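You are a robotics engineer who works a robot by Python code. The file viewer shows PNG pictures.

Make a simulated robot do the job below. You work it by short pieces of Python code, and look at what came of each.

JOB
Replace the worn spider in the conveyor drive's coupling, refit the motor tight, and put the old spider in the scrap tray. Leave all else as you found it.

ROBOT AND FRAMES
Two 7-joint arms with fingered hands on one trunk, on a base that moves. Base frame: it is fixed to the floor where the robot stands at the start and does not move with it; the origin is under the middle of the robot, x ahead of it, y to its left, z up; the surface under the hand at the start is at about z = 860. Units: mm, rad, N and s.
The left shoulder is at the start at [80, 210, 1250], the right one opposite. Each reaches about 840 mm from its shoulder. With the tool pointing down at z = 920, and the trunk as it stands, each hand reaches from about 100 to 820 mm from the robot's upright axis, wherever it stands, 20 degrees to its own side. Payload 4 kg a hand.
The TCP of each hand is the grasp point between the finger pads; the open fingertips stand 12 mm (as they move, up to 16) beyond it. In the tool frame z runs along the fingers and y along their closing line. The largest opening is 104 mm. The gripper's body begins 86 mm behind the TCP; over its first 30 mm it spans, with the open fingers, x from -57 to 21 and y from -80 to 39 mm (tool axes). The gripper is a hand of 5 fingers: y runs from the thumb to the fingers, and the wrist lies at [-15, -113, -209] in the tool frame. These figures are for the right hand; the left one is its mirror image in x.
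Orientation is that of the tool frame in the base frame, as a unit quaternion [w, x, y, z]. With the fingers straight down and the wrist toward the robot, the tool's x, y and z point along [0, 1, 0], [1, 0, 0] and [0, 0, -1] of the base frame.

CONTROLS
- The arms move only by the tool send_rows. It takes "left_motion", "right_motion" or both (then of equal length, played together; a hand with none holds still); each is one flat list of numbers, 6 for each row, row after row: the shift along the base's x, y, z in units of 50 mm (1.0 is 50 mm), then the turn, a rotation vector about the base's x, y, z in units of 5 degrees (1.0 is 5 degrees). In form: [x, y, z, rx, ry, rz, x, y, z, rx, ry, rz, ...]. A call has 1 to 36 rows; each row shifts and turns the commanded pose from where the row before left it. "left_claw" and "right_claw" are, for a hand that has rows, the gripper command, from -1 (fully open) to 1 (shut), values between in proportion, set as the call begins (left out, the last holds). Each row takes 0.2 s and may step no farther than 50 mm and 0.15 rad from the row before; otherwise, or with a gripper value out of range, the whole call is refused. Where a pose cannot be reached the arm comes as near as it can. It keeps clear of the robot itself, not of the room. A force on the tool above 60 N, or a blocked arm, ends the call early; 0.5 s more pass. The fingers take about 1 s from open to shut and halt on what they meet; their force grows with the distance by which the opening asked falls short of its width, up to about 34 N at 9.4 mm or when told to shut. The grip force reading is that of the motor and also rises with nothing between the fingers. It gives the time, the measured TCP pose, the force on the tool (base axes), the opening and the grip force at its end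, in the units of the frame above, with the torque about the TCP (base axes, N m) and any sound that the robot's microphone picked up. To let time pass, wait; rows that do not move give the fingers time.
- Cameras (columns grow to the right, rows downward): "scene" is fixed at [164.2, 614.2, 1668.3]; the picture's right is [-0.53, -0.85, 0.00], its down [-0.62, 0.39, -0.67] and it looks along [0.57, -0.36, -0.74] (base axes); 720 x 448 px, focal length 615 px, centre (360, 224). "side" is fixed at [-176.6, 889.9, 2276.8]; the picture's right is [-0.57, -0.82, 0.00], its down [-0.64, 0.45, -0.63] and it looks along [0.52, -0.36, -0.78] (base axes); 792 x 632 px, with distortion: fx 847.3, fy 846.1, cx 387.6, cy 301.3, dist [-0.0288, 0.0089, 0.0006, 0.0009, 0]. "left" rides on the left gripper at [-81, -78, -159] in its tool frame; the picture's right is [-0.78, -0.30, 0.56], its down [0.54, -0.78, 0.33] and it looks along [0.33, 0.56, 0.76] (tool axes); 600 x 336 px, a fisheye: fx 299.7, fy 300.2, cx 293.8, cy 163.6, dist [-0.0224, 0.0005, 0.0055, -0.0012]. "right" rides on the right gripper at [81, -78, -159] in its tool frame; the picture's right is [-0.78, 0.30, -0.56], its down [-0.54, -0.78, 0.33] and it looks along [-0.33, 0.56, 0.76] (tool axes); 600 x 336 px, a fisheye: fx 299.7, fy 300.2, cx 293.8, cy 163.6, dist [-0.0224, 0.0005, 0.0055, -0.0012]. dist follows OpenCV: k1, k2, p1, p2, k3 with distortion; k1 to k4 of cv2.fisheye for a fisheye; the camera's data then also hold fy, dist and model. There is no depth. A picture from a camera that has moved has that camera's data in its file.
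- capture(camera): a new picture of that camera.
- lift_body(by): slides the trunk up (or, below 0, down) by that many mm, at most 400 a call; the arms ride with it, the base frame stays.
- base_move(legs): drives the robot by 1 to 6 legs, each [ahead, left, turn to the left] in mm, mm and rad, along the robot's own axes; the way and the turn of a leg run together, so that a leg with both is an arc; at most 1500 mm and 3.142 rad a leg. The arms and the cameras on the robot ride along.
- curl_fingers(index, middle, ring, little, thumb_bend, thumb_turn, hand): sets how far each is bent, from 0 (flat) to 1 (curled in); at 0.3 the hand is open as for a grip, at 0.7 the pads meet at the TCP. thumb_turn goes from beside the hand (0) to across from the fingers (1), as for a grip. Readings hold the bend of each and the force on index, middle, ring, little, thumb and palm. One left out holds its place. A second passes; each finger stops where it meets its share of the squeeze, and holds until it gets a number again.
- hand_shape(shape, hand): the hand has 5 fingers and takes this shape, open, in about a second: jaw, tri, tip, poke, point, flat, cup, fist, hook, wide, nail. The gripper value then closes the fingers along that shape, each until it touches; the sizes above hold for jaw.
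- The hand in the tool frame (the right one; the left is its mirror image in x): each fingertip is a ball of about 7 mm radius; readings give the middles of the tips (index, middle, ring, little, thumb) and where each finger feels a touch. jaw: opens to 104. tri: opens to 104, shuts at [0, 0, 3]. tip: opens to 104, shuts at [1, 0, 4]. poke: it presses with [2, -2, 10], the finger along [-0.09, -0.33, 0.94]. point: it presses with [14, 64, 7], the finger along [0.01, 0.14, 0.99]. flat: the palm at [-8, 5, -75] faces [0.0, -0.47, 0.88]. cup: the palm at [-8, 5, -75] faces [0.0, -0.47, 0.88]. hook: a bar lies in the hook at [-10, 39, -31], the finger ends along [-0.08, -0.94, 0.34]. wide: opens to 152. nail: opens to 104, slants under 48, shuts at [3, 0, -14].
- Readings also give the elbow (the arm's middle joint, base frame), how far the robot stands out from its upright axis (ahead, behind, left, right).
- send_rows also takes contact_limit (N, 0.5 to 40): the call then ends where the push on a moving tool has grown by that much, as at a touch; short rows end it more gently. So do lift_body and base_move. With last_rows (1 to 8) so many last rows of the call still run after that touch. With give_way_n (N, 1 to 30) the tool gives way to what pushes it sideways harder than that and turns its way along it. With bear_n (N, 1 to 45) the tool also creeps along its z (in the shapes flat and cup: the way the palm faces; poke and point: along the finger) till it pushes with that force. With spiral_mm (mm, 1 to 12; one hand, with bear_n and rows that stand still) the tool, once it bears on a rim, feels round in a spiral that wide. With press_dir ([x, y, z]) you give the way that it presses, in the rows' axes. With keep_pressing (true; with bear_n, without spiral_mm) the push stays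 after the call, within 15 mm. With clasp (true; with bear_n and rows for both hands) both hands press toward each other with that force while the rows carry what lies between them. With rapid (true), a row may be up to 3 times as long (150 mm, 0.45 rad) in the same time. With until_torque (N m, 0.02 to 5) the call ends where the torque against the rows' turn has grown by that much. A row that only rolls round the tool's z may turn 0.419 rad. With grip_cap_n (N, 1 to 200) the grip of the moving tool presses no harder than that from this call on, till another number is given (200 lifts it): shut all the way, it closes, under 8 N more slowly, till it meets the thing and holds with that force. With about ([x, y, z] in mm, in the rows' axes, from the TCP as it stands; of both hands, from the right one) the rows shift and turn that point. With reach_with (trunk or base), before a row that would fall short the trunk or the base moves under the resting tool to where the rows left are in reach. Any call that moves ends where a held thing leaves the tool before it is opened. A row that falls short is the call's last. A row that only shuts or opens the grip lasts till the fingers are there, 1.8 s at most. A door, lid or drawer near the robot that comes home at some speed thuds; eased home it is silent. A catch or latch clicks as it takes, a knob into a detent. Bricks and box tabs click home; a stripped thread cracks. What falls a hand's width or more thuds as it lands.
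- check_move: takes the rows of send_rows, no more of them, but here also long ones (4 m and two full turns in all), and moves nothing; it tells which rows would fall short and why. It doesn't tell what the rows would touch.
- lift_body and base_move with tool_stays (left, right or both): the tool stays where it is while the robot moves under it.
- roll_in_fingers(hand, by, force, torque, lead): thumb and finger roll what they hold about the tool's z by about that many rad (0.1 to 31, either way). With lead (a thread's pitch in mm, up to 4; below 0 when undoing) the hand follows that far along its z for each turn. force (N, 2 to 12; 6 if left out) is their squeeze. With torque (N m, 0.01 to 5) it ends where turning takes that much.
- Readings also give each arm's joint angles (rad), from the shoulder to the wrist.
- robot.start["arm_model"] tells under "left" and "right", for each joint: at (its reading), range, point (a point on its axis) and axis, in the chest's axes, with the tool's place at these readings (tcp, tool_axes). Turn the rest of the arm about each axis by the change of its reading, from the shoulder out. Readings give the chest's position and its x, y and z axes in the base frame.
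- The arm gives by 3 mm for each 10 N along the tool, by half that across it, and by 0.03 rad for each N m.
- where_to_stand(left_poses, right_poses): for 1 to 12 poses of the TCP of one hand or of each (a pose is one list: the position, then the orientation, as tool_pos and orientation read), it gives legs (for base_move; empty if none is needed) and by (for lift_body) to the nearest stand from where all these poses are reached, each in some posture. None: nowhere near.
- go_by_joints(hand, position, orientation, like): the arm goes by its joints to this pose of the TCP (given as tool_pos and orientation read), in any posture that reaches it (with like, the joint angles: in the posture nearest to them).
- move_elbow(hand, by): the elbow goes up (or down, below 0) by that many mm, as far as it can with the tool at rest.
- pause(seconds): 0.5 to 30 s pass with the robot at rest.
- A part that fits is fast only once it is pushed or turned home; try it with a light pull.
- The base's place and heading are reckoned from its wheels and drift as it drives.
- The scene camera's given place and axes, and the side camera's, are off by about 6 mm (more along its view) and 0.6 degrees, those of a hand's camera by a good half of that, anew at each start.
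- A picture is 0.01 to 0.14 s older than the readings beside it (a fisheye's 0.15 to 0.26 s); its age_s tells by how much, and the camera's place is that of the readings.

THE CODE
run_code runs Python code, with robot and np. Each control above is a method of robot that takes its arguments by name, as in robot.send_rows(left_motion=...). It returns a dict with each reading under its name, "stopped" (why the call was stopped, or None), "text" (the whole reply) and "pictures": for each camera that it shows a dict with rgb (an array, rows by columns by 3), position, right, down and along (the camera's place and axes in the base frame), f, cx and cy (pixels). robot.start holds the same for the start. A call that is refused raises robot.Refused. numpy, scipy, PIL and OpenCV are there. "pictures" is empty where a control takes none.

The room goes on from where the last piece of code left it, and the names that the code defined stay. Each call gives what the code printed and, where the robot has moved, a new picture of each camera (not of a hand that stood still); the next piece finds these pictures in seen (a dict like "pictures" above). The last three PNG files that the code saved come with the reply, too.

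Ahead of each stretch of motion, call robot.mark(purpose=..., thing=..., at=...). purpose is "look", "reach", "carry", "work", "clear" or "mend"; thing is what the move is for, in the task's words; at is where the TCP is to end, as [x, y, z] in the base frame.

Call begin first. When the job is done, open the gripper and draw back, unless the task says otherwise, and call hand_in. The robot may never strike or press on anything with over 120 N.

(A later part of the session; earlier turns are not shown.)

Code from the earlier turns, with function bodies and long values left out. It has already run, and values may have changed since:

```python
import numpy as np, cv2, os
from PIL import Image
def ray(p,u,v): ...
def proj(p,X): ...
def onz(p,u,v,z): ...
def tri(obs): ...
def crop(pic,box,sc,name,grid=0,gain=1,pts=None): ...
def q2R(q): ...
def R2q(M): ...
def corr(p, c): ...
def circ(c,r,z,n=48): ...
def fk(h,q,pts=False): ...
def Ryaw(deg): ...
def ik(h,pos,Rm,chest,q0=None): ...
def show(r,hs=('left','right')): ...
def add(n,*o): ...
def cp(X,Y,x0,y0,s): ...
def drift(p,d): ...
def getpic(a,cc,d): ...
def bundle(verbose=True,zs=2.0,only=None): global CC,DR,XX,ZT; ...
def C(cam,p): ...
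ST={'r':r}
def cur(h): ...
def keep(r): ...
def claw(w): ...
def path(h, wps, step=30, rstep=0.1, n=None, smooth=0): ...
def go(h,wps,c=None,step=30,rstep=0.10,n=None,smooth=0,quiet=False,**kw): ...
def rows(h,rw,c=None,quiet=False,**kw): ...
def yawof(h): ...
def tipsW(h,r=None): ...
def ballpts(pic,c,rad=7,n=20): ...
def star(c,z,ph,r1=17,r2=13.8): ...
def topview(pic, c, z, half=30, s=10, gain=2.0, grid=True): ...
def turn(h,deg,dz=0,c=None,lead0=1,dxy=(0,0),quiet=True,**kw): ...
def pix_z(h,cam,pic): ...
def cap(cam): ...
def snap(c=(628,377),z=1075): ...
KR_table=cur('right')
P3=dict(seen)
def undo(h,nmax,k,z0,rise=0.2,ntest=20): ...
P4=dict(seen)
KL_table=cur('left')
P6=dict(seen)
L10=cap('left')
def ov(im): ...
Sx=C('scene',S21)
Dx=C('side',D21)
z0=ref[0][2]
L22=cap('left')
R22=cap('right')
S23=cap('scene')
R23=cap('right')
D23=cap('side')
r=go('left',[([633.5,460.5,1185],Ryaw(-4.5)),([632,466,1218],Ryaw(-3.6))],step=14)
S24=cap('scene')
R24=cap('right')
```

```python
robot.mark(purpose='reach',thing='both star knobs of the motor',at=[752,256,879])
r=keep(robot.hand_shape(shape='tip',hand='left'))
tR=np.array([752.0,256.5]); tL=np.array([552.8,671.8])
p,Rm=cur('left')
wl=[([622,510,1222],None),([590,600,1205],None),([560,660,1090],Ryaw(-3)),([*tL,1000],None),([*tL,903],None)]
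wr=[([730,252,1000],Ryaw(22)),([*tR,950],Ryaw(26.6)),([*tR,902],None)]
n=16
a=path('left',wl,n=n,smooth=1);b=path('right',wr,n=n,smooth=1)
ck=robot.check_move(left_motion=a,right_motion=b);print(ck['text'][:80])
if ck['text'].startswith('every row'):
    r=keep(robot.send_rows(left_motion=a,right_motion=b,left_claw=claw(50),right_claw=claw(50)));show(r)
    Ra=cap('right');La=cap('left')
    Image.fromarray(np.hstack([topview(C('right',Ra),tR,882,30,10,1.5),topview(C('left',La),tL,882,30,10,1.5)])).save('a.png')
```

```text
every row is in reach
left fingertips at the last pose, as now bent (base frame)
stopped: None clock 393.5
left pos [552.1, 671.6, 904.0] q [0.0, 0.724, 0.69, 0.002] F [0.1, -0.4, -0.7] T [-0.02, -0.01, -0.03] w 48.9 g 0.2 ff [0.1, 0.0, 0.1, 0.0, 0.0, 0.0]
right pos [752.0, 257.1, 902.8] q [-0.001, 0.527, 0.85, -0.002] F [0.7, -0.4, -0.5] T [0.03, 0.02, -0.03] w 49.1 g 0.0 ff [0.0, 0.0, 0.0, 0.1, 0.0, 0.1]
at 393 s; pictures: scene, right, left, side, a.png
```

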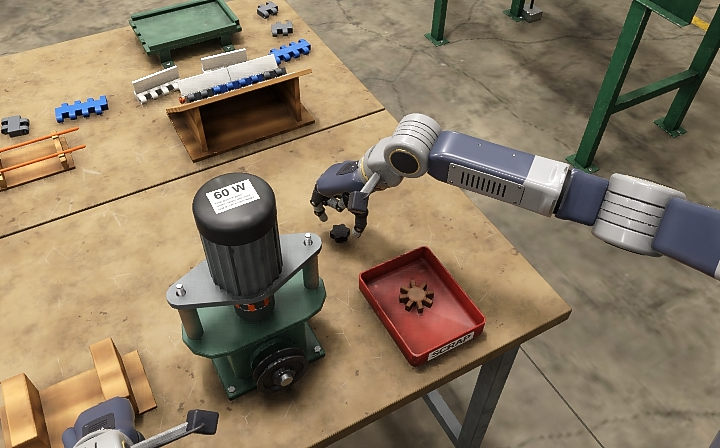

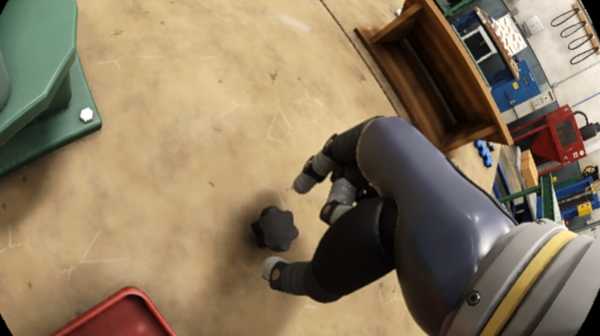

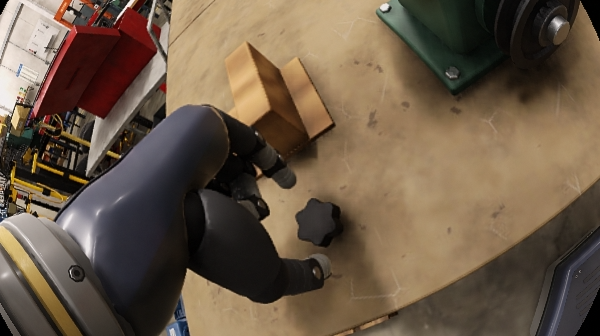

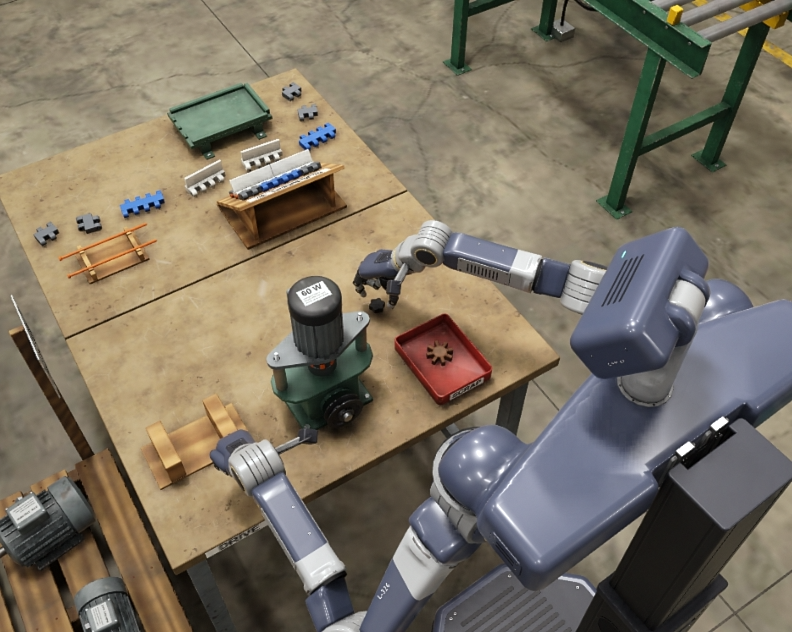

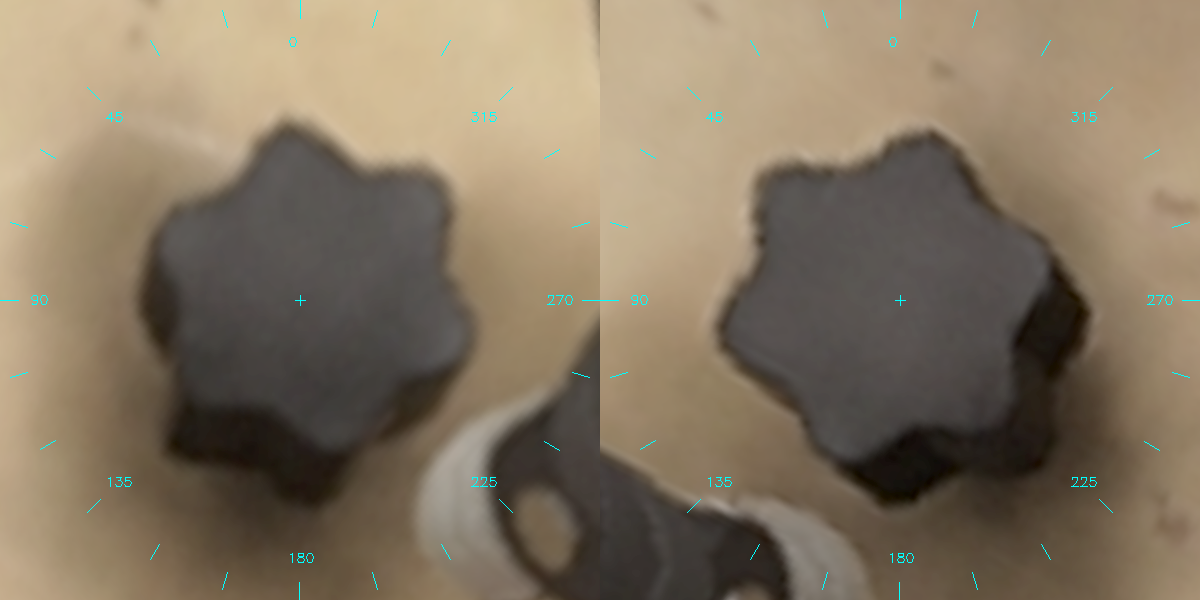

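```python
def both(wl,wr,n,cl=None,cr=None,smooth=0,**kw):
    a=dict(left_motion=path('left',wl,n=n,smooth=smooth),right_motion=path('right',wr,n=n,smooth=smooth))
    if cl is not None:a['left_claw']=cl
    if cr is not None:a['right_claw']=cr
    r=keep(robot.send_rows(**a,**kw));show(r);return r
r=both([([552.8,672.3,879.5],Ryaw(-3))],[([753,256.6,879.0],Ryaw(26.6))],4)
r=keep(robot.send_rows(left_motion=[0.]*12,right_motion=[0.]*12,left_claw=claw(20),right_claw=claw(20)));show(r)
print(r['right_fingertips'],r['left_fingertips'])
zR,zL=r['right_tool_pos'][2],r['left_tool_pos'][2]
if 22<r['right_width']<31 and 22<r['left_width']<31:
    robot.mark(purpose='carry',thing='right star knob of the motor',at=[628,379,1077])
    pl,_=cur('left');pr,_=cur('right')
    sR=np.array([628.0,378.5])
    wr=[(pr+[0,0,60],None),([735,265,1050],None),([660,335,1108],None),([*sR,1110],Ryaw(26.6)),([*sR,1093],None)]
    wl=[(pl+[0,0,60],None),([565,680,1030],None),([590,680,1100],None)]
    r=both(wl,wr,17,smooth=1); print(r['right_fingertips'],yawof('right'))
    Rb=cap('right');Sb=cap('scene');Db=cap('side')
    k=np.array([[*sR,z] for z in (1054,1067,1074,1096)])
    Image.fromarray(np.hstack([crop(C('right',Rb),(235,175,335,275),7,None,20,2,k),crop(C('scene',Sb),(282,200,332,250),14,None,10,1.7,k-[0.5,1,0])])).save('a.png')
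```

```text
stopped: None clock 395.4
left pos [552.0, 672.0, 879.8] q [-0.001, 0.726, 0.688, 0.0] F [0.3, 0.3, 0.0] T [-0.03, 0.0, -0.02] w 48.9 g 0.0 ff [0.0, 0.0, 0.1, 0.0, 0.0, 0.1]
right pos [755.3, 257.6, 878.9] q [0.002, 0.523, 0.852, 0.002] F [0.8, 0.4, -0.5] T [0.01, 0.02, 0.01] w 49.1 g 0.1 ff [0.1, 0.0, 0.0, 0.1, 0.0, 0.1]
stopped: None clock 396.9
left pos [552.1, 671.9, 879.6] q [-0.001, 0.726, 0.688, 0.0] F [-0.6, 0.3, -0.8] T [0.0, -0.01, -0.02] w 24.0 g 19.1 ff [22.6, 0.0, 0.1, 0.0, 22.6, 0.0]
right pos [755.4, 257.6, 878.8] q [0.002, 0.523, 0.852, 0.002] F [0.6, -0.1, -1.2] T [-0.02, -0.01, -0.03] w 25.2 g 24.0 ff [26.2, 0.1, 0.1, 0.0, 26.3, 0.0]
[[0.0, 20.6, 3.7], [-8.8, -3.2, -55.9], [-25.0, -7.0, -63.2], [-35.9, -6.8, -67.6], [-1.5, -20.1, 1.0]] [[0.5, 22.2, 3.7], [8.4, -4.2, -56.6], [25.6, -6.5, -63.1], [35.5, -7.2, -68.7], [0.1, -19.9, 3.0]]
stopped: None clock 400.8
left pos [588.7, 680.8, 1100.3] q [-0.001, 0.726, 0.688, 0.0] F [-0.6, 0.9, -0.2] T [0.01, 0.01, -0.03] w 24.2 g 19.3 ff [20.7, 0.1, 0.0, 0.0, 20.7, 0.1]
right pos [627.9, 379.3, 1092.5] q [-0.001, 0.524, 0.852, 0.0] F [-0.9, 0.4, -0.1] T [0.0, -0.03, 0.0] w 26.1 g 26.6 ff [21.2, 0.2, 0.0, 0.0, 21.3, 0.0]
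[[1.0, 20.2, 2.9], [-9.5, -2.7, -58.7], [-24.9, -3.4, -65.8], [-36.8, -6.0, -70.4], [-3.3, -21.1, 1.8]] [ 0.08  0.08 26.82]
at 401 s; pictures: scene, right, left, side, a.png
```

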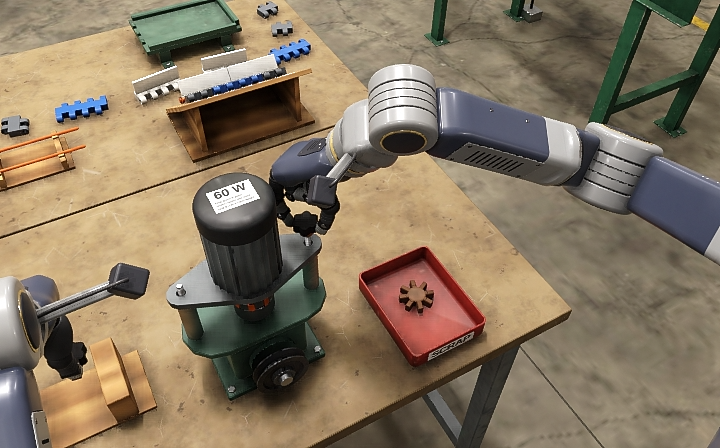

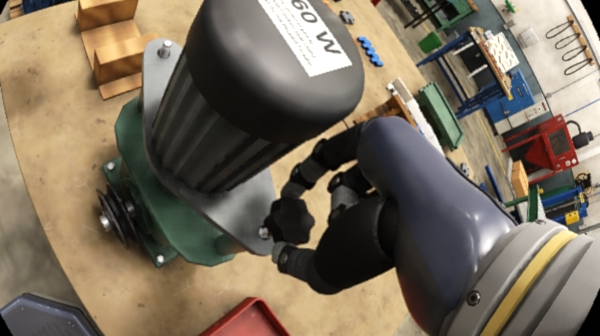

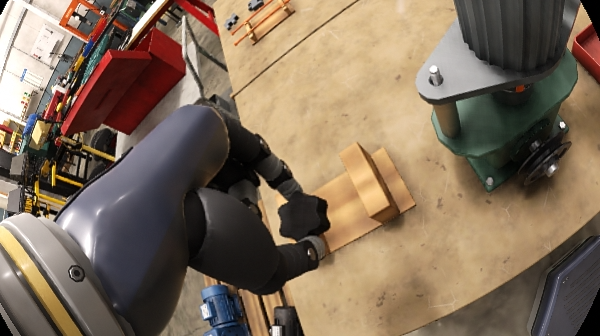

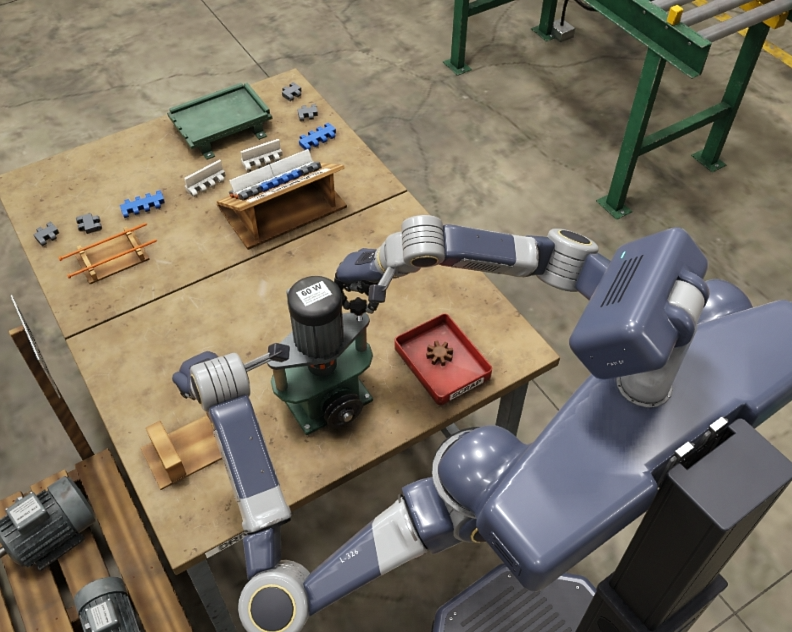

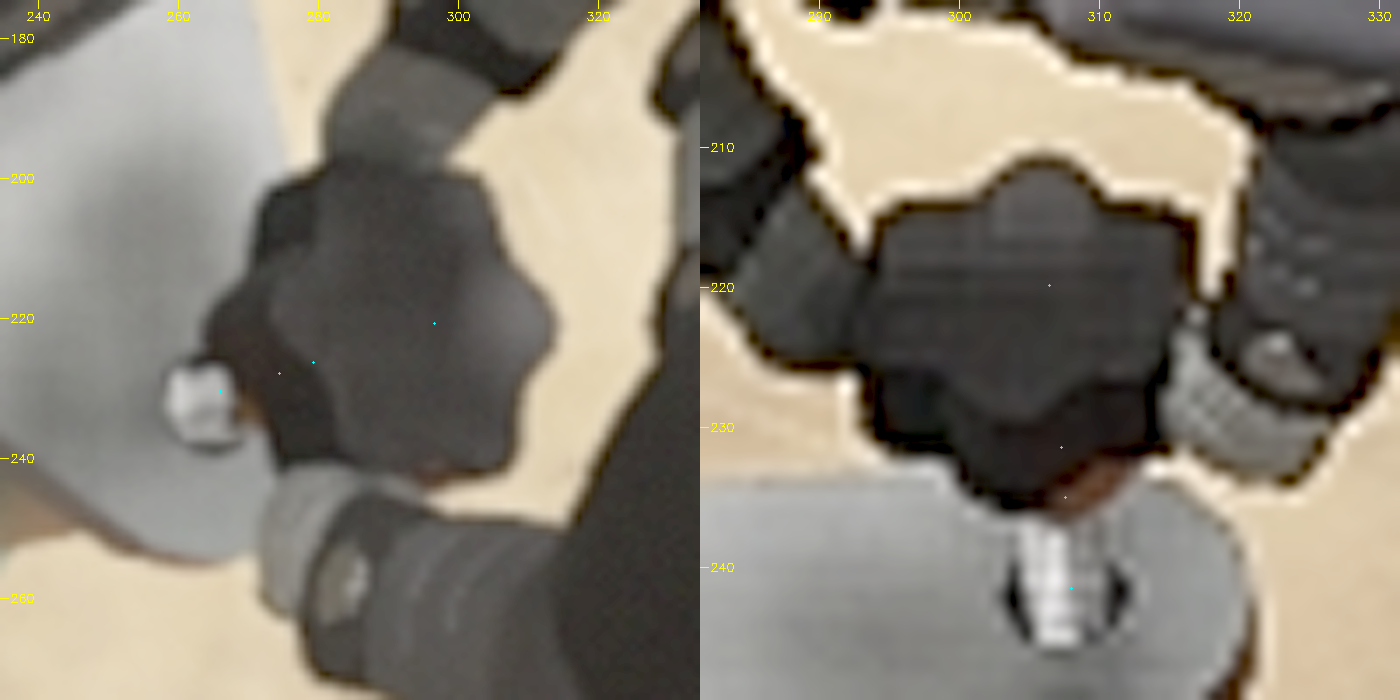

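```python
robot.mark(purpose='work',thing='right star knob of the motor',at=[628,379,1073])
r=rows('right',[[-0.7/50,-0.9/50,-1/50,0,0,0]]+[[0,0,-2/50,0,0,0]]*10,contact_limit=4); print(r['right_fingertips'],r['text'][-200:])
Rb=cap('right');Sb=cap('scene')
k=np.array([[*sR,z] for z in (1054,1067,1074,1080)])
Image.fromarray(np.hstack([crop(C('right',Rb),(235,175,335,275),7,None,20,2,k),crop(C('scene',Sb),(282,200,332,250),14,None,10,1.7,k-[0.5,1,0])])).save('a.png')
```

```text
stopped: stopped in row 10 (right hand): the force on the tool changed by as much as was asked; the commanded pose now lies on the row's line, as far along as the tool got clock 403.3
right pos [626.5, 381.4, 1074.5] q [-0.002, 0.522, 0.853, 0.001] F [1.1, 5.6, -2.6] T [0.01, -0.01, 0.05] w 25.0 g 23.6 ff [23.1, 0.0, 0.0, 0.0, 18.2, 0.1]
[[0.3, 20.5, 4.6], [-9.5, -2.7, -58.7], [-24.9, -3.4, -65.8], [-36.8, -6.0, -70.4], [3.9, -18.8, 2.3]] 1.0, -0.0032], [0.0034, 0.0032, 1.0]]
stopped in row 10 (right hand): the force on the tool changed by as much as was asked; the commanded pose now lies on the row's line, as far along as the tool got
at 403 s; pictures: scene, right, side, a.png
```

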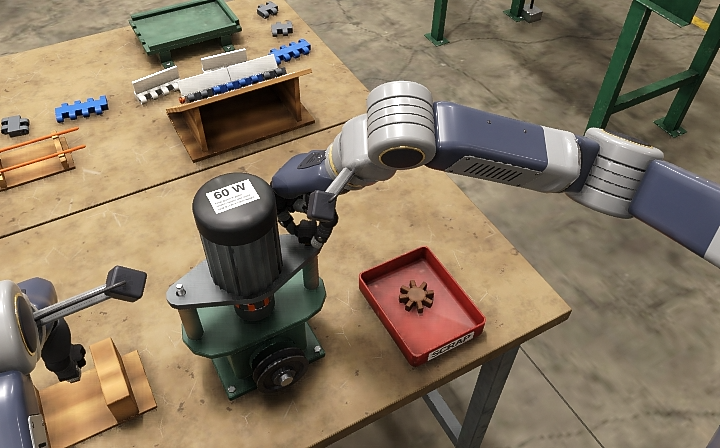

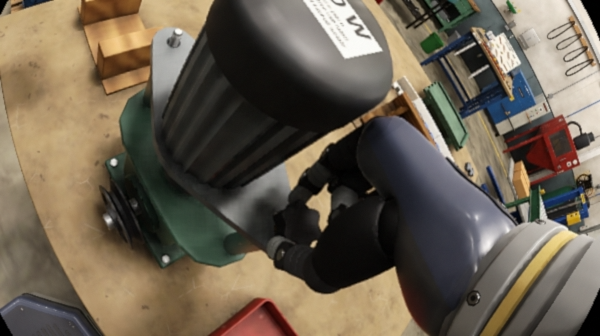

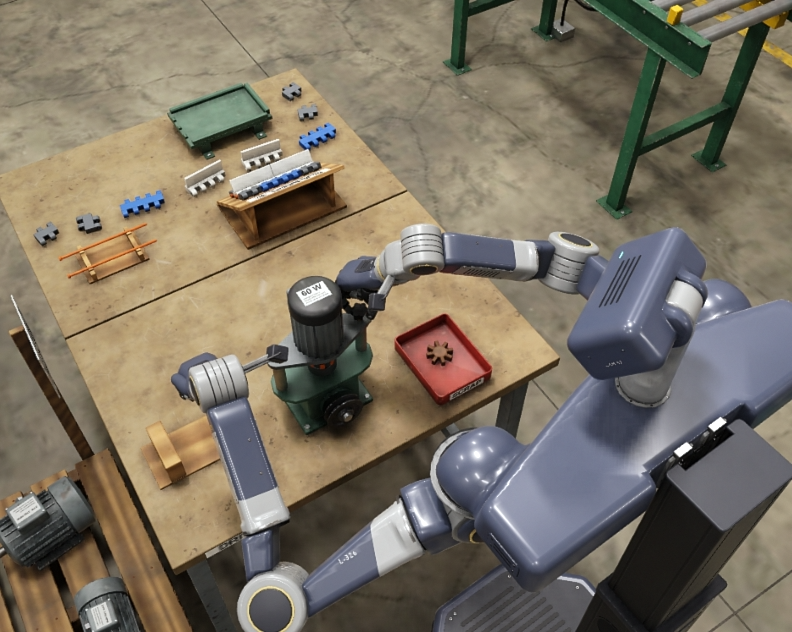

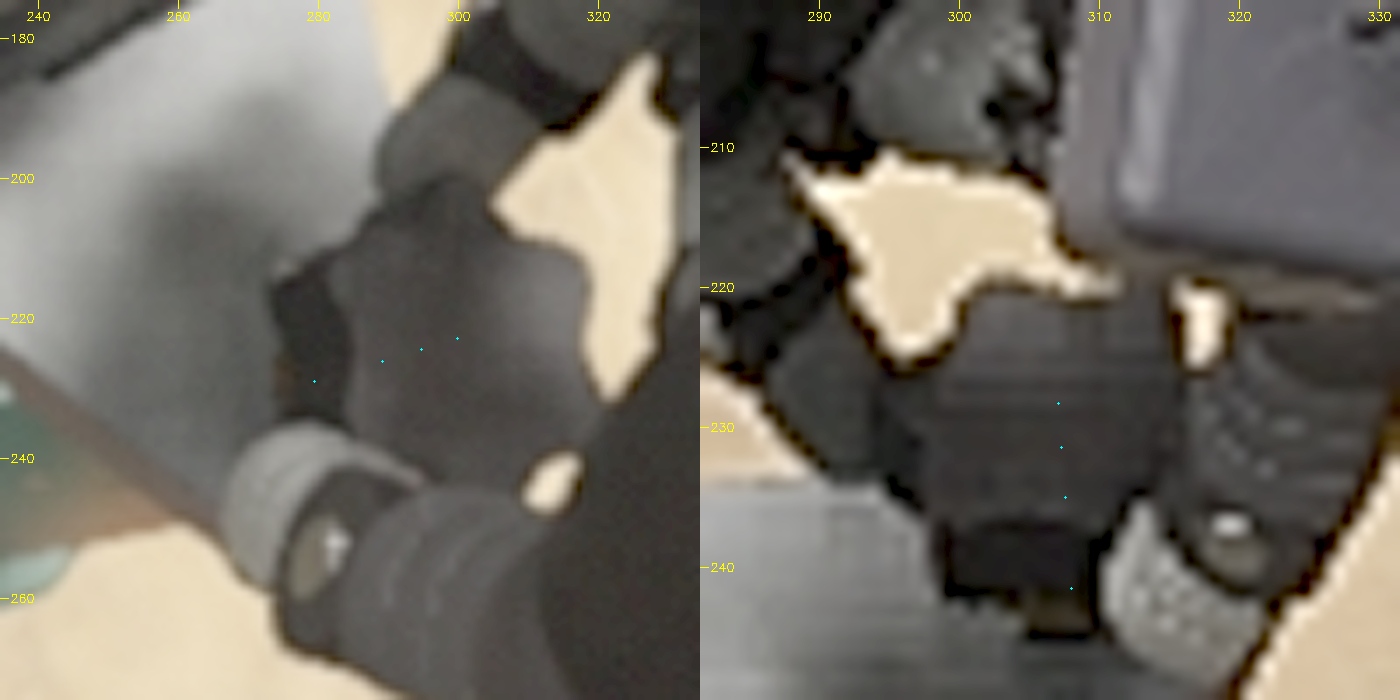

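```python
sR=np.array([628.0,378.5])
p,_=cur('right')
r=rows('right',[[0]*6,[(sR[0]-p[0])/50,(sR[1]-p[1])/50,(1077-p[2])/50,0,0,0]],c=claw(44))
ND={'right':0,'left':0}
def doup(h,nmax,k,z0,tq=0.15,fall=0.2,slow=99,lastpull=False):
    # starts open at +26.6; ends holding at the end of the last stroke
    for i in range(nmax):
        po=np.array(ST['r'][h+'_tool_pos'])
        if i>0 or yawof(h)[2]<0:
            zt=z0-fall*ND[h]
            dz=(0.8-fall+0.4*(zt-zo)) if i>0 else (zt-po[2])
            dxy=0.3*(np.array(k)-pp[:2]) if i>0 else (0,0)
            r=turn(h,60 if i>0 else round(26.6-yawof(h)[2]),dz,c=claw(44),dxy=dxy)
            if r['stopped']: return None
        pp=np.array(ST['r'][h+'_tool_pos']); zo=pp[2]
        dz=2.5 if (lastpull and i==nmax-1) else -0.8
        if ND[h]<slow: r=turn(h,-60,dz,c=claw(21),until_torque=tq)
        else:
            r=rows(h,[[0]*6]+[[0,0,dz/50/8,0,0,-1.5]]*8,c=claw(21),until_torque=tq,quiet=True)
            print(h[0],'slow',r[h+'_tool_pos'],yawof(h)[2],r[h+'_ft_force'],r[h+'_wrist_torque'],r[h+'_width'],r['stopped'] or '')
        ND[h]+=1
        if r['stopped']: return True
        if r[h+'_width']<22: return None
    return False
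res=doup('right',3,sR,1077,lastpull=True); print(res,ND)
Sb=cap('scene');Rb=cap('right')
Image.fromarray(np.hstack([crop(C('right',Rb),(235,175,335,275),7,None,20,2,k),crop(C('scene',Sb),(282,200,332,250),14,None,10,1.7,k-[0.5,1,0])])).save('a.png')
```

```text
stopped: None clock 405.9
right pos [627.8, 374.8, 1080.4] q [-0.002, 0.526, 0.851, -0.001] F [0.1, 0.1, -0.1] T [0.01, -0.01, 0.02] w 43.8 g 0.1 ff [0.0, 0.1, 0.0, 0.0, 0.1, 0.1]
r  -60 t1.9 p [627.5, 376.1, 1080.0] yaw -33.28 F [-0.9, 2.0, 1.3] Tz 0.01 w 26.0 ff [17.9, 0.0, 0.1, 0.0, 19.2, 0.0] 
r  +60 t2.1 p [627.3, 376.8, 1078.1] yaw 26.66 F [0.0, 0.6, 1.0] Tz -0.01 w 44.6 ff [0.0, 0.0, 0.0, 0.0, 0.0, 0.1] 
r  -60 t1.9 p [627.6, 377.5, 1078.1] yaw -33.54 F [-3.5, -1.7, 1.9] Tz -0.05 w 27.1 ff [17.4, 0.1, 0.0, 0.1, 18.9, 0.0] 
r  +60 t1.9 p [628.8, 377.9, 1076.7] yaw 26.66 F [-0.5, 0.4, -0.5] Tz -0.02 w 44.6 ff [0.0, 0.0, 0.1, 0.1, 0.0, 0.1] 
r  -60 t1.9 p [627.6, 376.4, 1078.2] yaw -33.69 F [0.3, 1.0, -5.3] Tz 0.02 w 26.5 ff [19.4, 0.0, 0.1, 0.1, 19.7, 0.0] 
False {'right': 3, 'left': 0}
at 416 s; pictures: scene, right, side, a.png
```

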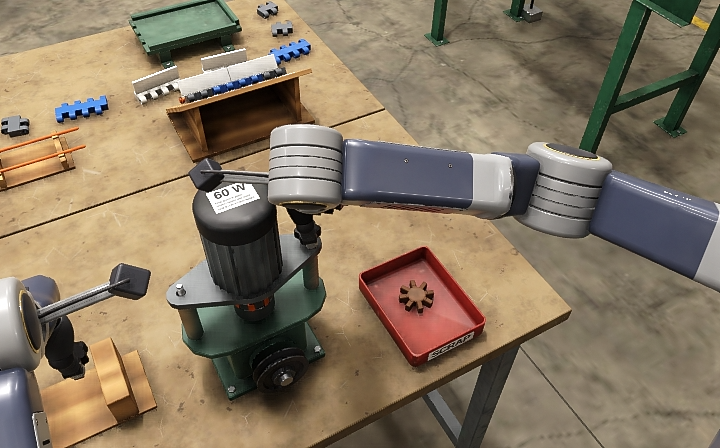

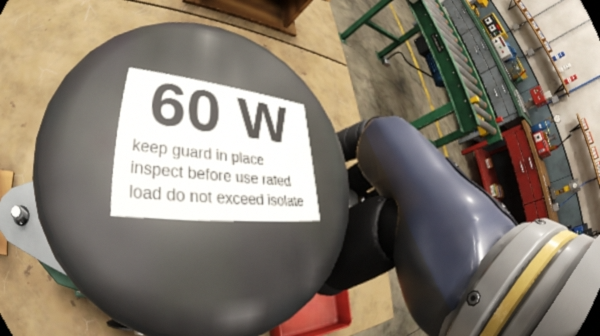

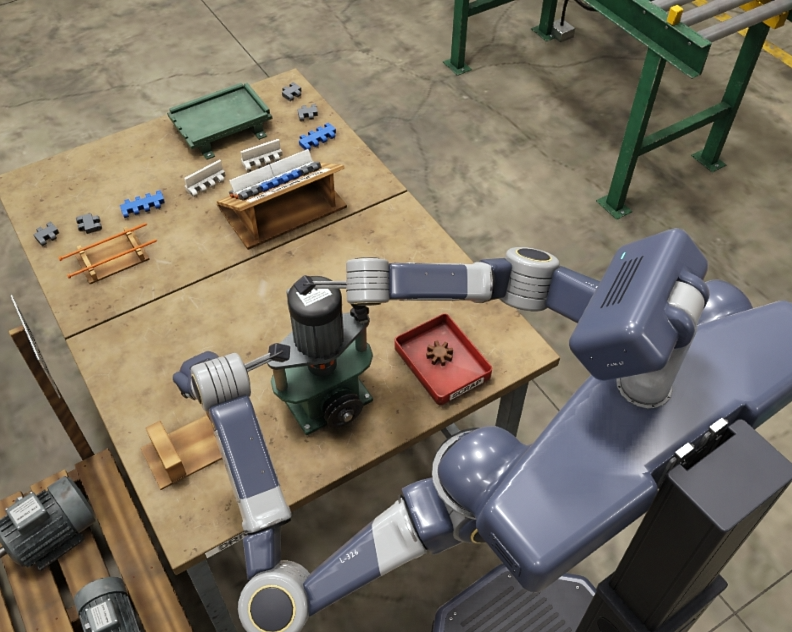

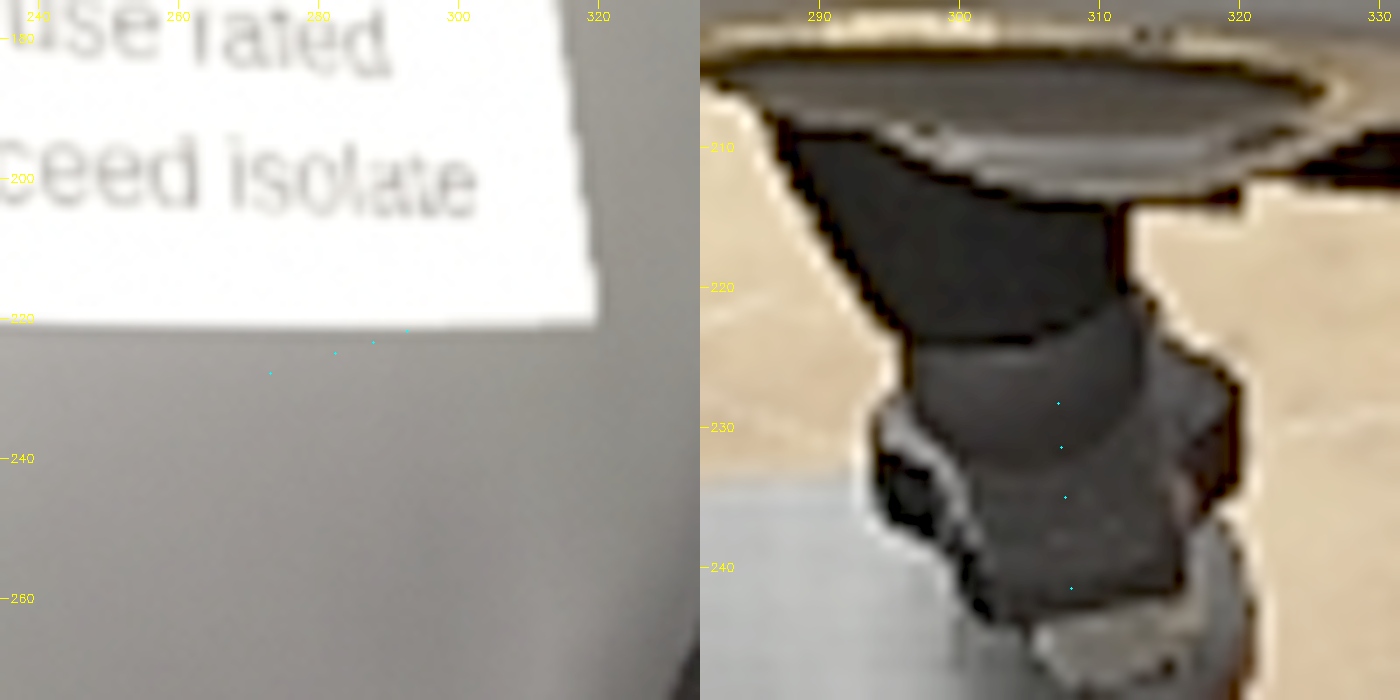

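```python
sR=np.array([627.7,377.9])
res=doup('right',26,sR,1076.5,tq=0.17,slow=21); print(res,ND); print(ST['r']['text'][-250:])
```

```text
r  +60 t2.6 p [629.3, 377.7, 1079.6] yaw 26.75 F [-0.7, 0.1, 0.8] Tz 0.0 w 44.5 ff [0.0, 0.0, 0.1, 0.0, 0.0, 0.1] 
r  -60 t2.1 p [628.9, 375.6, 1077.3] yaw -33.54 F [-0.9, 1.0, 2.4] Tz 0.02 w 27.0 ff [18.6, 0.0, 0.0, 0.1, 19.4, 0.0] 
r  +60 t2.4 p [627.8, 377.3, 1076.4] yaw 26.66 F [0.4, 0.8, 0.0] Tz -0.03 w 44.5 ff [0.0, 0.1, 0.1, 0.0, 0.0, 0.1] 
r  -60 t1.9 p [627.6, 377.1, 1075.9] yaw -33.44 F [1.4, 2.2, 0.9] Tz 0.03 w 26.6 ff [15.7, 0.1, 0.0, 0.0, 16.0, 0.0] 
r  +60 t2.1 p [629.3, 377.4, 1074.0] yaw 26.5 F [-0.2, 0.2, 0.6] Tz 0.03 w 44.2 ff [0.0, 0.0, 0.0, 0.0, 0.0, 0.0] 
r  -60 t1.9 p [629.5, 377.9, 1073.8] yaw -33.54 F [1.3, -0.4, 1.6] Tz 0.02 w 25.9 ff [14.3, 0.0, 0.0, 0.0, 12.6, 0.0] 
r  +60 t2.3 p [626.6, 377.5, 1074.5] yaw 26.66 F [-0.5, -0.2, -0.5] Tz -0.01 w 44.3 ff [0.0, 0.0, 0.0, 0.0, 0.0, 0.0] 
r  -60 t1.9 p [627.6, 377.3, 1074.0] yaw -33.18 F [1.3, -0.6, 1.2] Tz -0.02 w 26.3 ff [18.8, 0.0, 0.0, 0.0, 17.3, 0.0] 
r  +60 t2.2 p [627.6, 377.5, 1073.6] yaw 26.66 F [0.5, 0.0, -0.4] Tz -0.01 w 43.9 ff [0.1, 0.0, 0.0, 0.1, 0.1, 0.0] 
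r  -60 t1.9 p [627.6, 377.2, 1073.5] yaw -33.44 F [1.5, 1.7, 0.0] Tz 0.04 w 25.4 ff [12.7, 0.1, 0.0, 0.0, 12.3, 0.0] 
r  +60 t2.1 p [627.5, 378.0, 1075.5] yaw 26.56 F [-0.2, 0.2, -0.2] Tz 0.0 w 43.6 ff [0.1, 0.0, 0.0, 0.1, 0.0, 0.0] 
r  -60 t1.9 p [627.9, 378.1, 1075.2] yaw -33.38 F [3.0, -0.2, 1.3] Tz 0.04 w 25.4 ff [13.3, 0.0, 0.0, 0.0, 10.8, 0.0] 
r  +60 t2.1 p [627.8, 378.1, 1074.9] yaw 26.91 F [0.4, -0.4, 0.4] Tz 0.0 w 44.3 ff [0.0, 0.0, 0.0, 0.1, 0.0, 0.0] 
r  -60 t1.9 p [628.2, 377.9, 1074.5] yaw -33.54 F [2.1, 1.2, 3.5] Tz 0.0 w 24.4 ff [26.5, 0.0, 0.0, 0.1, 24.7, 0.0] 
r  +60 t2.5 p [627.6, 376.6, 1074.6] yaw 26.56 F [0.2, -0.3, 0.3] Tz -0.03 w 44.1 ff [0.0, 0.0, 0.0, 0.1, 0.0, 0.0] 
r  -60 t2.1 p [627.8, 376.2, 1074.5] yaw -33.95 F [3.3, 1.2, 0.5] Tz 0.03 w 27.2 ff [15.6, 0.0, 0.1, 0.0, 14.7, 0.0] 
r  +60 t2.1 p [627.1, 377.8, 1075.0] yaw 26.81 F [0.4, -0.5, -0.2] Tz 0.02 w 44.3 ff [0.1, 0.0, 0.0, 0.0, 0.0, 0.1] 
r  -60 t1.9 p [627.9, 378.2, 1073.5] yaw -33.69 F [1.9, 0.7, 0.9] Tz 0.01 w 26.7 ff [15.2, 0.0, 0.0, 0.1, 14.0, 0.0] 
r  +60 t2.0 p [626.8, 377.3, 1072.5] yaw 26.56 F [-0.3, 0.7, -0.2] Tz 0.0 w 43.0 ff [0.0, 0.0, 0.0, 0.1, 0.1, 0.1] 
r  -60 t1.9 p [627.4, 378.0, 1072.6] yaw -33.44 F [3.8, 1.9, 0.8] Tz 0.03 w 27.2 ff [16.5, 0.0, 0.0, 0.0, 15.6, 0.0] 
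r  +60 t2.2 p [628.4, 377.5, 1073.3] yaw 26.4 F [-0.4, 0.1, 1.1] Tz 0.03 w 44.3 ff [0.0, 0.2, 0.1, 0.0, 0.1, 0.1] 
r  -60 t1.9 p [628.3, 378.8, 1074.1] yaw -33.44 F [0.4, -1.2, 1.4] Tz 0.04 w 25.2 ff [18.7, 0.1, 0.0, 0.1, 17.4, 0.1] 
r  +60 t2.1 p [627.7, 379.3, 1071.5] yaw 26.82 F [0.1, 0.3, 0.9] Tz -0.03 w 44.7 ff [0.0, 0.0, 0.0, 0.0, 0.0, 0.0] 
r  -60 t1.9 p [627.7, 378.8, 1071.0] yaw -33.69 F [0.6, -1.4, 0.7] Tz 0.0 w 27.8 ff [14.8, 0.0, 0.1, 0.0, 14.0, 0.0] 
r  +60 t2.1 p [627.7, 379.3, 1072.0] yaw 26.91 F [0.5, 0.6, 0.0] Tz 0.02 w 44.2 ff [0.0, 0.0, 0.0, 0.0, 0.0, 0.0] 
r  -60 t1.9 p [627.7, 378.8, 1071.6] yaw -33.69 F [2.3, 0.0, 0.4] Tz 0.03 w 26.5 ff [17.0, 0.0, 0.0, 0.1, 14.8, 0.1] 
r  +60 t2.7 p [628.9, 378.1, 1074.4] yaw 26.66 F [0.2, 0.6, 0.0] Tz -0.02 w 45.8 ff [0.0, 0.0, 0.0, 0.0, 0.0, 0.0] 
r  -60 t1.7 p [626.7, 377.6, 1073.2] yaw -33.38 F [0.0, 1.2, 2.1] Tz 0.04 w 26.0 ff [19.8, 0.0, 0.1, 0.0, 20.7, 0.0] 
r  +60 t2.2 p [627.3, 376.6, 1073.6] yaw 26.4 F [-0.4, 1.2, 0.6] Tz -0.02 w 44.1 ff [0.0, 0.0, 0.0, 0.1, 0.1, 0.0] 
r  -60 t1.9 p [627.5, 376.2, 1073.6] yaw -33.54 F [1.8, 0.8, 1.5] Tz -0.01 w 27.3 ff [16.1, 0.1, 0.0, 0.1, 15.5, 0.0] 
r  +60 t2.2 p [627.0, 377.4, 1072.9] yaw 26.5 F [0.0, 0.7, -0.2] Tz 0.01 w 44.9 ff [0.1, 0.0, 0.0, 0.0, 0.1, 0.0] 
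r  -60 t1.9 p [628.1, 378.2, 1072.6] yaw -33.79 F [3.2, 2.8, -0.4] Tz 0.01 w 27.1 ff [17.1, 0.1, 0.1, 0.0, 15.7, 0.0] 
r  +60 t2.6 p [628.2, 378.1, 1072.8] yaw 26.66 F [0.3, 0.5, 0.6] Tz -0.01 w 45.8 ff [0.0, 0.1, 0.0, 0.0, 0.0, 0.0] 
r  -60 t1.7 p [627.6, 377.3, 1071.1] yaw -33.54 F [-0.2, 1.7, 1.3] Tz 0.01 w 24.8 ff [17.8, 0.0, 0.1, 0.1, 18.6, 0.0] 
r  +60 t2.2 p [627.1, 377.6, 1071.4] yaw 26.56 F [0.1, -0.4, -0.2] Tz 0.0 w 45.0 ff [0.0, 0.0, 0.0, 0.0, 0.0, 0.0] 
r  -60 t1.8 p [627.4, 377.2, 1071.5] yaw -33.69 F [-0.3, 2.5, 1.2] Tz -0.01 w 26.1 ff [18.5, 0.0, 0.1, 0.0, 20.3, 0.0] 
r  +60 t2.2 p [627.6, 378.1, 1070.5] yaw 26.5 F [-0.5, 0.1, -0.2] Tz 0.0 w 43.6 ff [0.0, 0.1, 0.0, 0.0, 0.0, 0.0] 
r slow [628.3, 376.4, 1070.9] -33.64 [2.4, 0.2, -0.2] [-0.02, -0.01, 0.03] 26.6 
r  +60 t2.1 p [628.6, 378.4, 1072.5] yaw 26.66 F [0.1, -1.2, -1.0] Tz -0.03 w 44.6 ff [0.1, 0.0, 0.0, 0.0, 0.0, 0.0] 
r slow [626.4, 377.9, 1072.7] -33.69 [1.7, 1.3, 2.6] [0.01, 0.02, 0.04] 25.9 
r  +60 t2.1 p [628.0, 378.3, 1070.6] yaw 26.81 F [-0.1, 0.2, -0.2] Tz -0.01 w 44.0 ff [0.0, 0.0, 0.1, 0.0, 0.1, 0.1] 
r slow [627.0, 376.0, 1071.0] -33.28 [-0.6, -1.8, 0.1] [0.02, 0.01, 0.04] 25.7 stopped in row 9 (right hand): the torque grew by the amount asked; the commanded pose is now the measured one
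True {'right': 24, 'left': 0}
0, 556.0, 290.0]
chest position: [84.6, 286.1, 1249.6]
chest axes: [[1.0, -0.0048, -0.0027], [0.0048, 1.0, -0.0013], [0.0027, 0.0013, 1.0]]
stopped in row 9 (right hand): the torque grew by the amount asked; the commanded pose is now the measured one
at 506 s; pictures: scene, right, side
```

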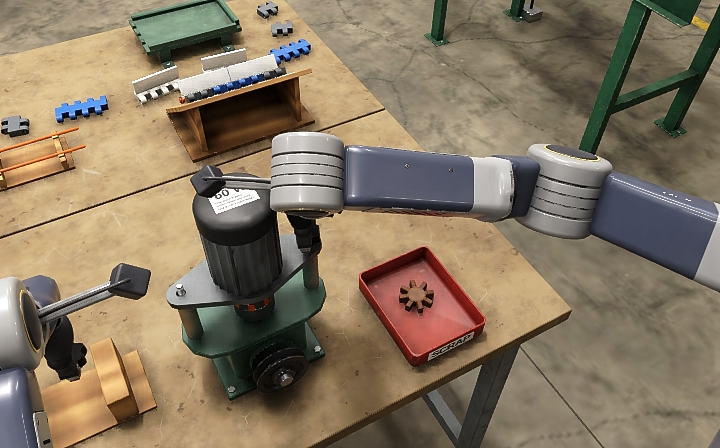

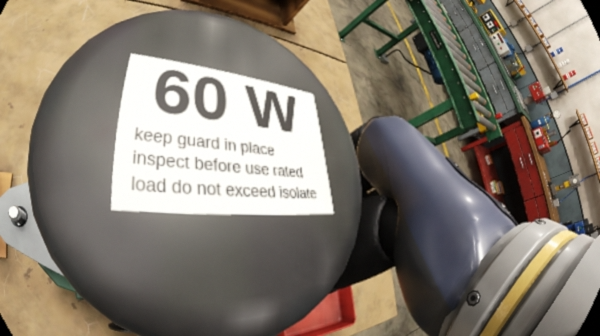

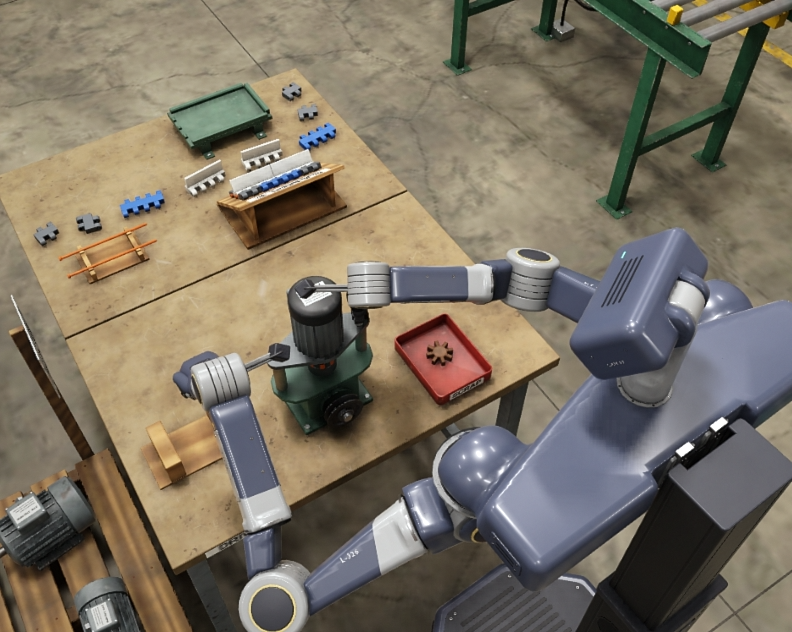

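```python
p,_=cur('right')
r=turn('right',50,1071.5-p[2],c=claw(44),dxy=sR-p[:2])
Rc1=cap('right');Sc1=cap('scene')
r=rows('right',[[0]*6],c=claw(16),quiet=True); y0=yawof('right')[2]; print(y0,r['right_fingertips'],r['right_finger forces'],r['right_wrist_torque'])
r=rows('right',[[0,0,0,0,0,-0.4]]*10,until_torque=0.3); print(yawof('right'),r['right_fingertips'],r['text'][-200:])
Rc2=cap('right');Sc2=cap('scene')
Image.fromarray(np.vstack([np.hstack([topview(C('right',Rc1),[628,377],1075,28,9,2.2),topview(C('right',Rc2),[628,377],1075,28,9,2.2)]),np.hstack([topview(C('scene',Sc1),[628,377],1074,28,9,2),topview(C('scene',Sc2),[628,377],1074,28,9,2)])])).save('a.png')
```

```text
r  +50 t2.3 p [626.7, 378.8, 1073.9] yaw 16.83 F [-0.3, 0.3, 0.0] Tz 0.0 w 42.5 ff [0.0, 0.0, 0.0, 0.1, 0.1, 0.1] 
16.93 [[-0.3, 20.2, 4.3], [-7.9, -3.0, -57.8], [-25.0, -6.1, -65.5], [-37.4, -6.0, -70.2], [0.2, -21.8, 3.6]] [25.3, 0.0, 0.0, 0.0, 25.7, 0.0] [0.0, -0.06, 0.03]
stopped: None clock 512.6
right pos [629.0, 379.3, 1072.7] q [-0.002, 0.724, 0.69, 0.003] F [-0.5, -2.0, -0.6] T [-0.01, 0.0, 0.08] w 23.8 g 28.0 ff [25.7, 0.1, 0.0, 0.1, 26.4, 0.0]
[ 0.41 -0.08 -2.75] [[2.4, 20.0, 4.0], [-8.0, -2.2, -59.0], [-24.3, -4.3, -64.9], [-36.4, -4.4, -70.7], [-1.6, -21.1, 2.1]] x, y, heading: [78.3, 283.5, -0.007]
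stands out: [593.0, 270.0, 555.0, 281.0]
chest position: [84.5, 285.9, 1250.1]
chest axes: [[1.0, -0.0047, -0.0029], [0.0047, 1.0, -0.0012], [0.0029, 0.0012, 1.0]]
at 513 s; pictures: scene, right, side, a.png
```

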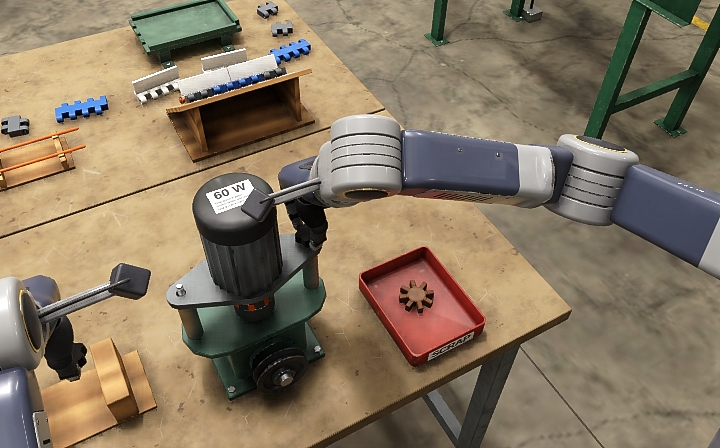

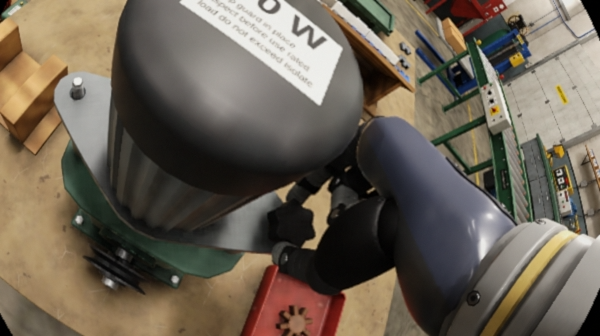

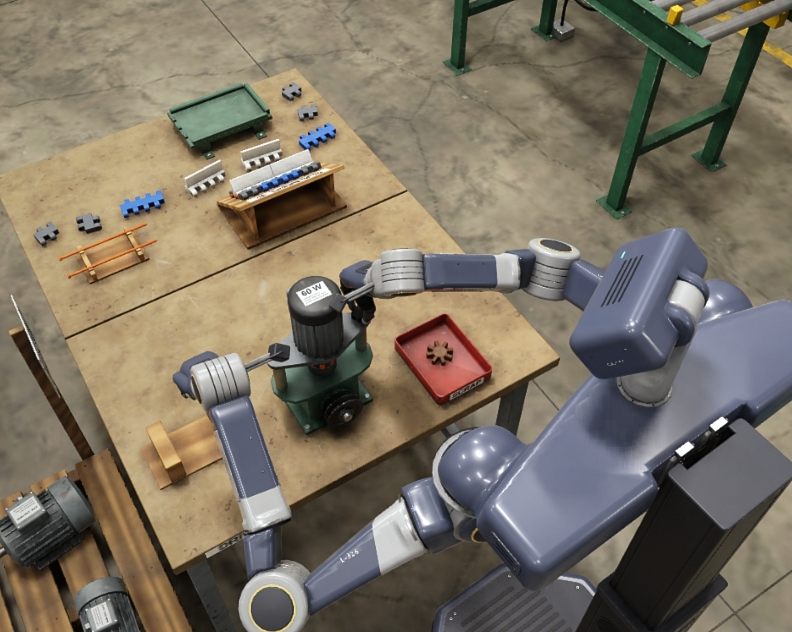

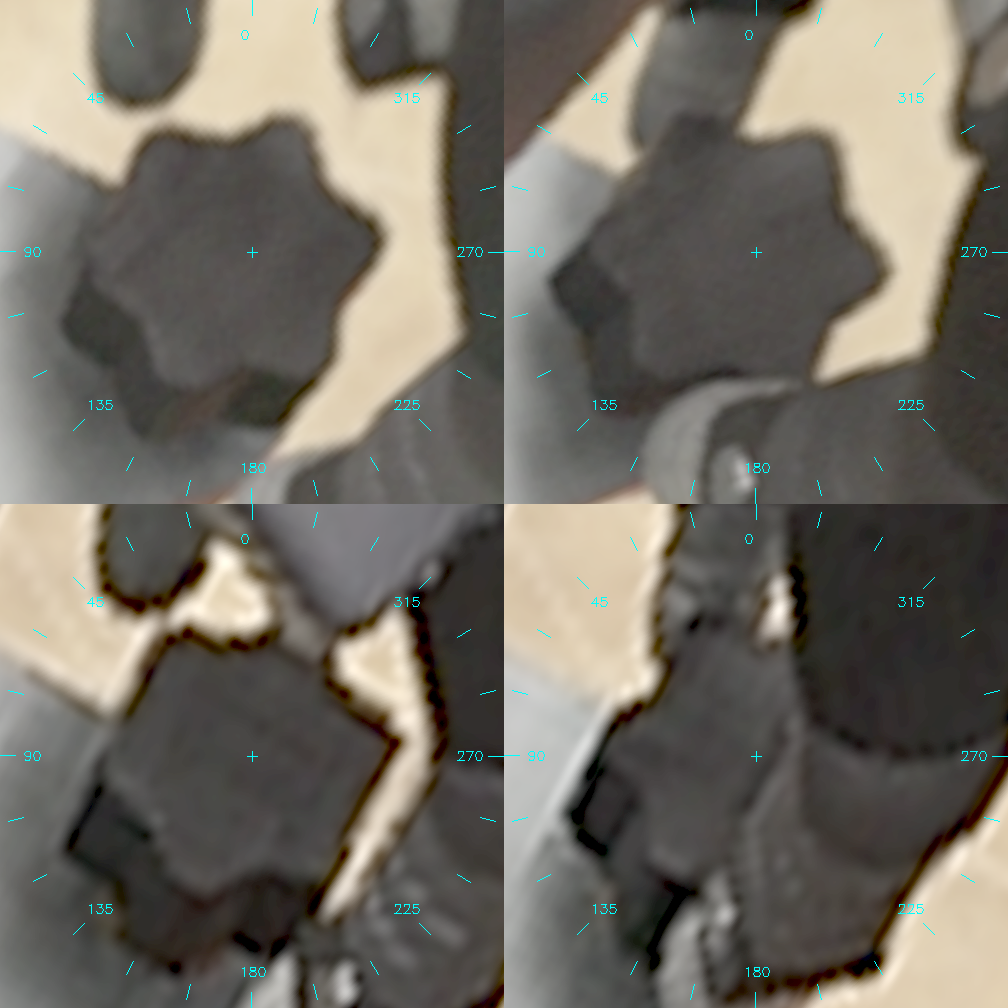

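```python
ims=[]
for i in range(5):
    r=rows('right',[[0,0,0,0,0,-0.4]]*3+[[0]*6],until_torque=0.25,quiet=True)
    print(yawof('right')[2],r['right_tool_pos'],r['right_ft_force'],r['right_wrist_torque'],r['right_width'],r['right_fingertips'][0],r['right_fingertips'][4],r['right_finger forces'],r['stopped'], [l for l in r['text'].split('\n') if 'sound' in l or 'hear' in l])
    ims.append(np.vstack([topview(C('scene',cap('scene')),[628,377],1074,28,6,2),topview(C('side',cap('side')),[628,377],1074,28,6,2),topview(C('left',cap('left')),[628,377],1074,28,6,2)]))
    if r['stopped'] or r['right_wrist_torque'][2]>0.22: break
Image.fromarray(np.hstack(ims)).save('a.png')
```

```text
-8.92 [629.3, 379.1, 1072.5] [1.2, -2.5, 1.3] [-0.02, -0.04, 0.17] 23.4 [-0.2, 19.9, 4.4] [0.4, -21.6, 1.9] [27.3, 0.0, 0.0, 0.0, 25.5, 0.0] None []
-14.7 [629.3, 379.6, 1072.6] [3.8, -0.7, -0.3] [0.01, -0.06, 0.23] 23.2 [-0.2, 19.9, 4.4] [-1.4, -21.2, 2.1] [29.2, 0.0, 0.0, 0.0, 25.2, 0.1] None []
at 516 s; pictures: scene, right, side, a.png
```

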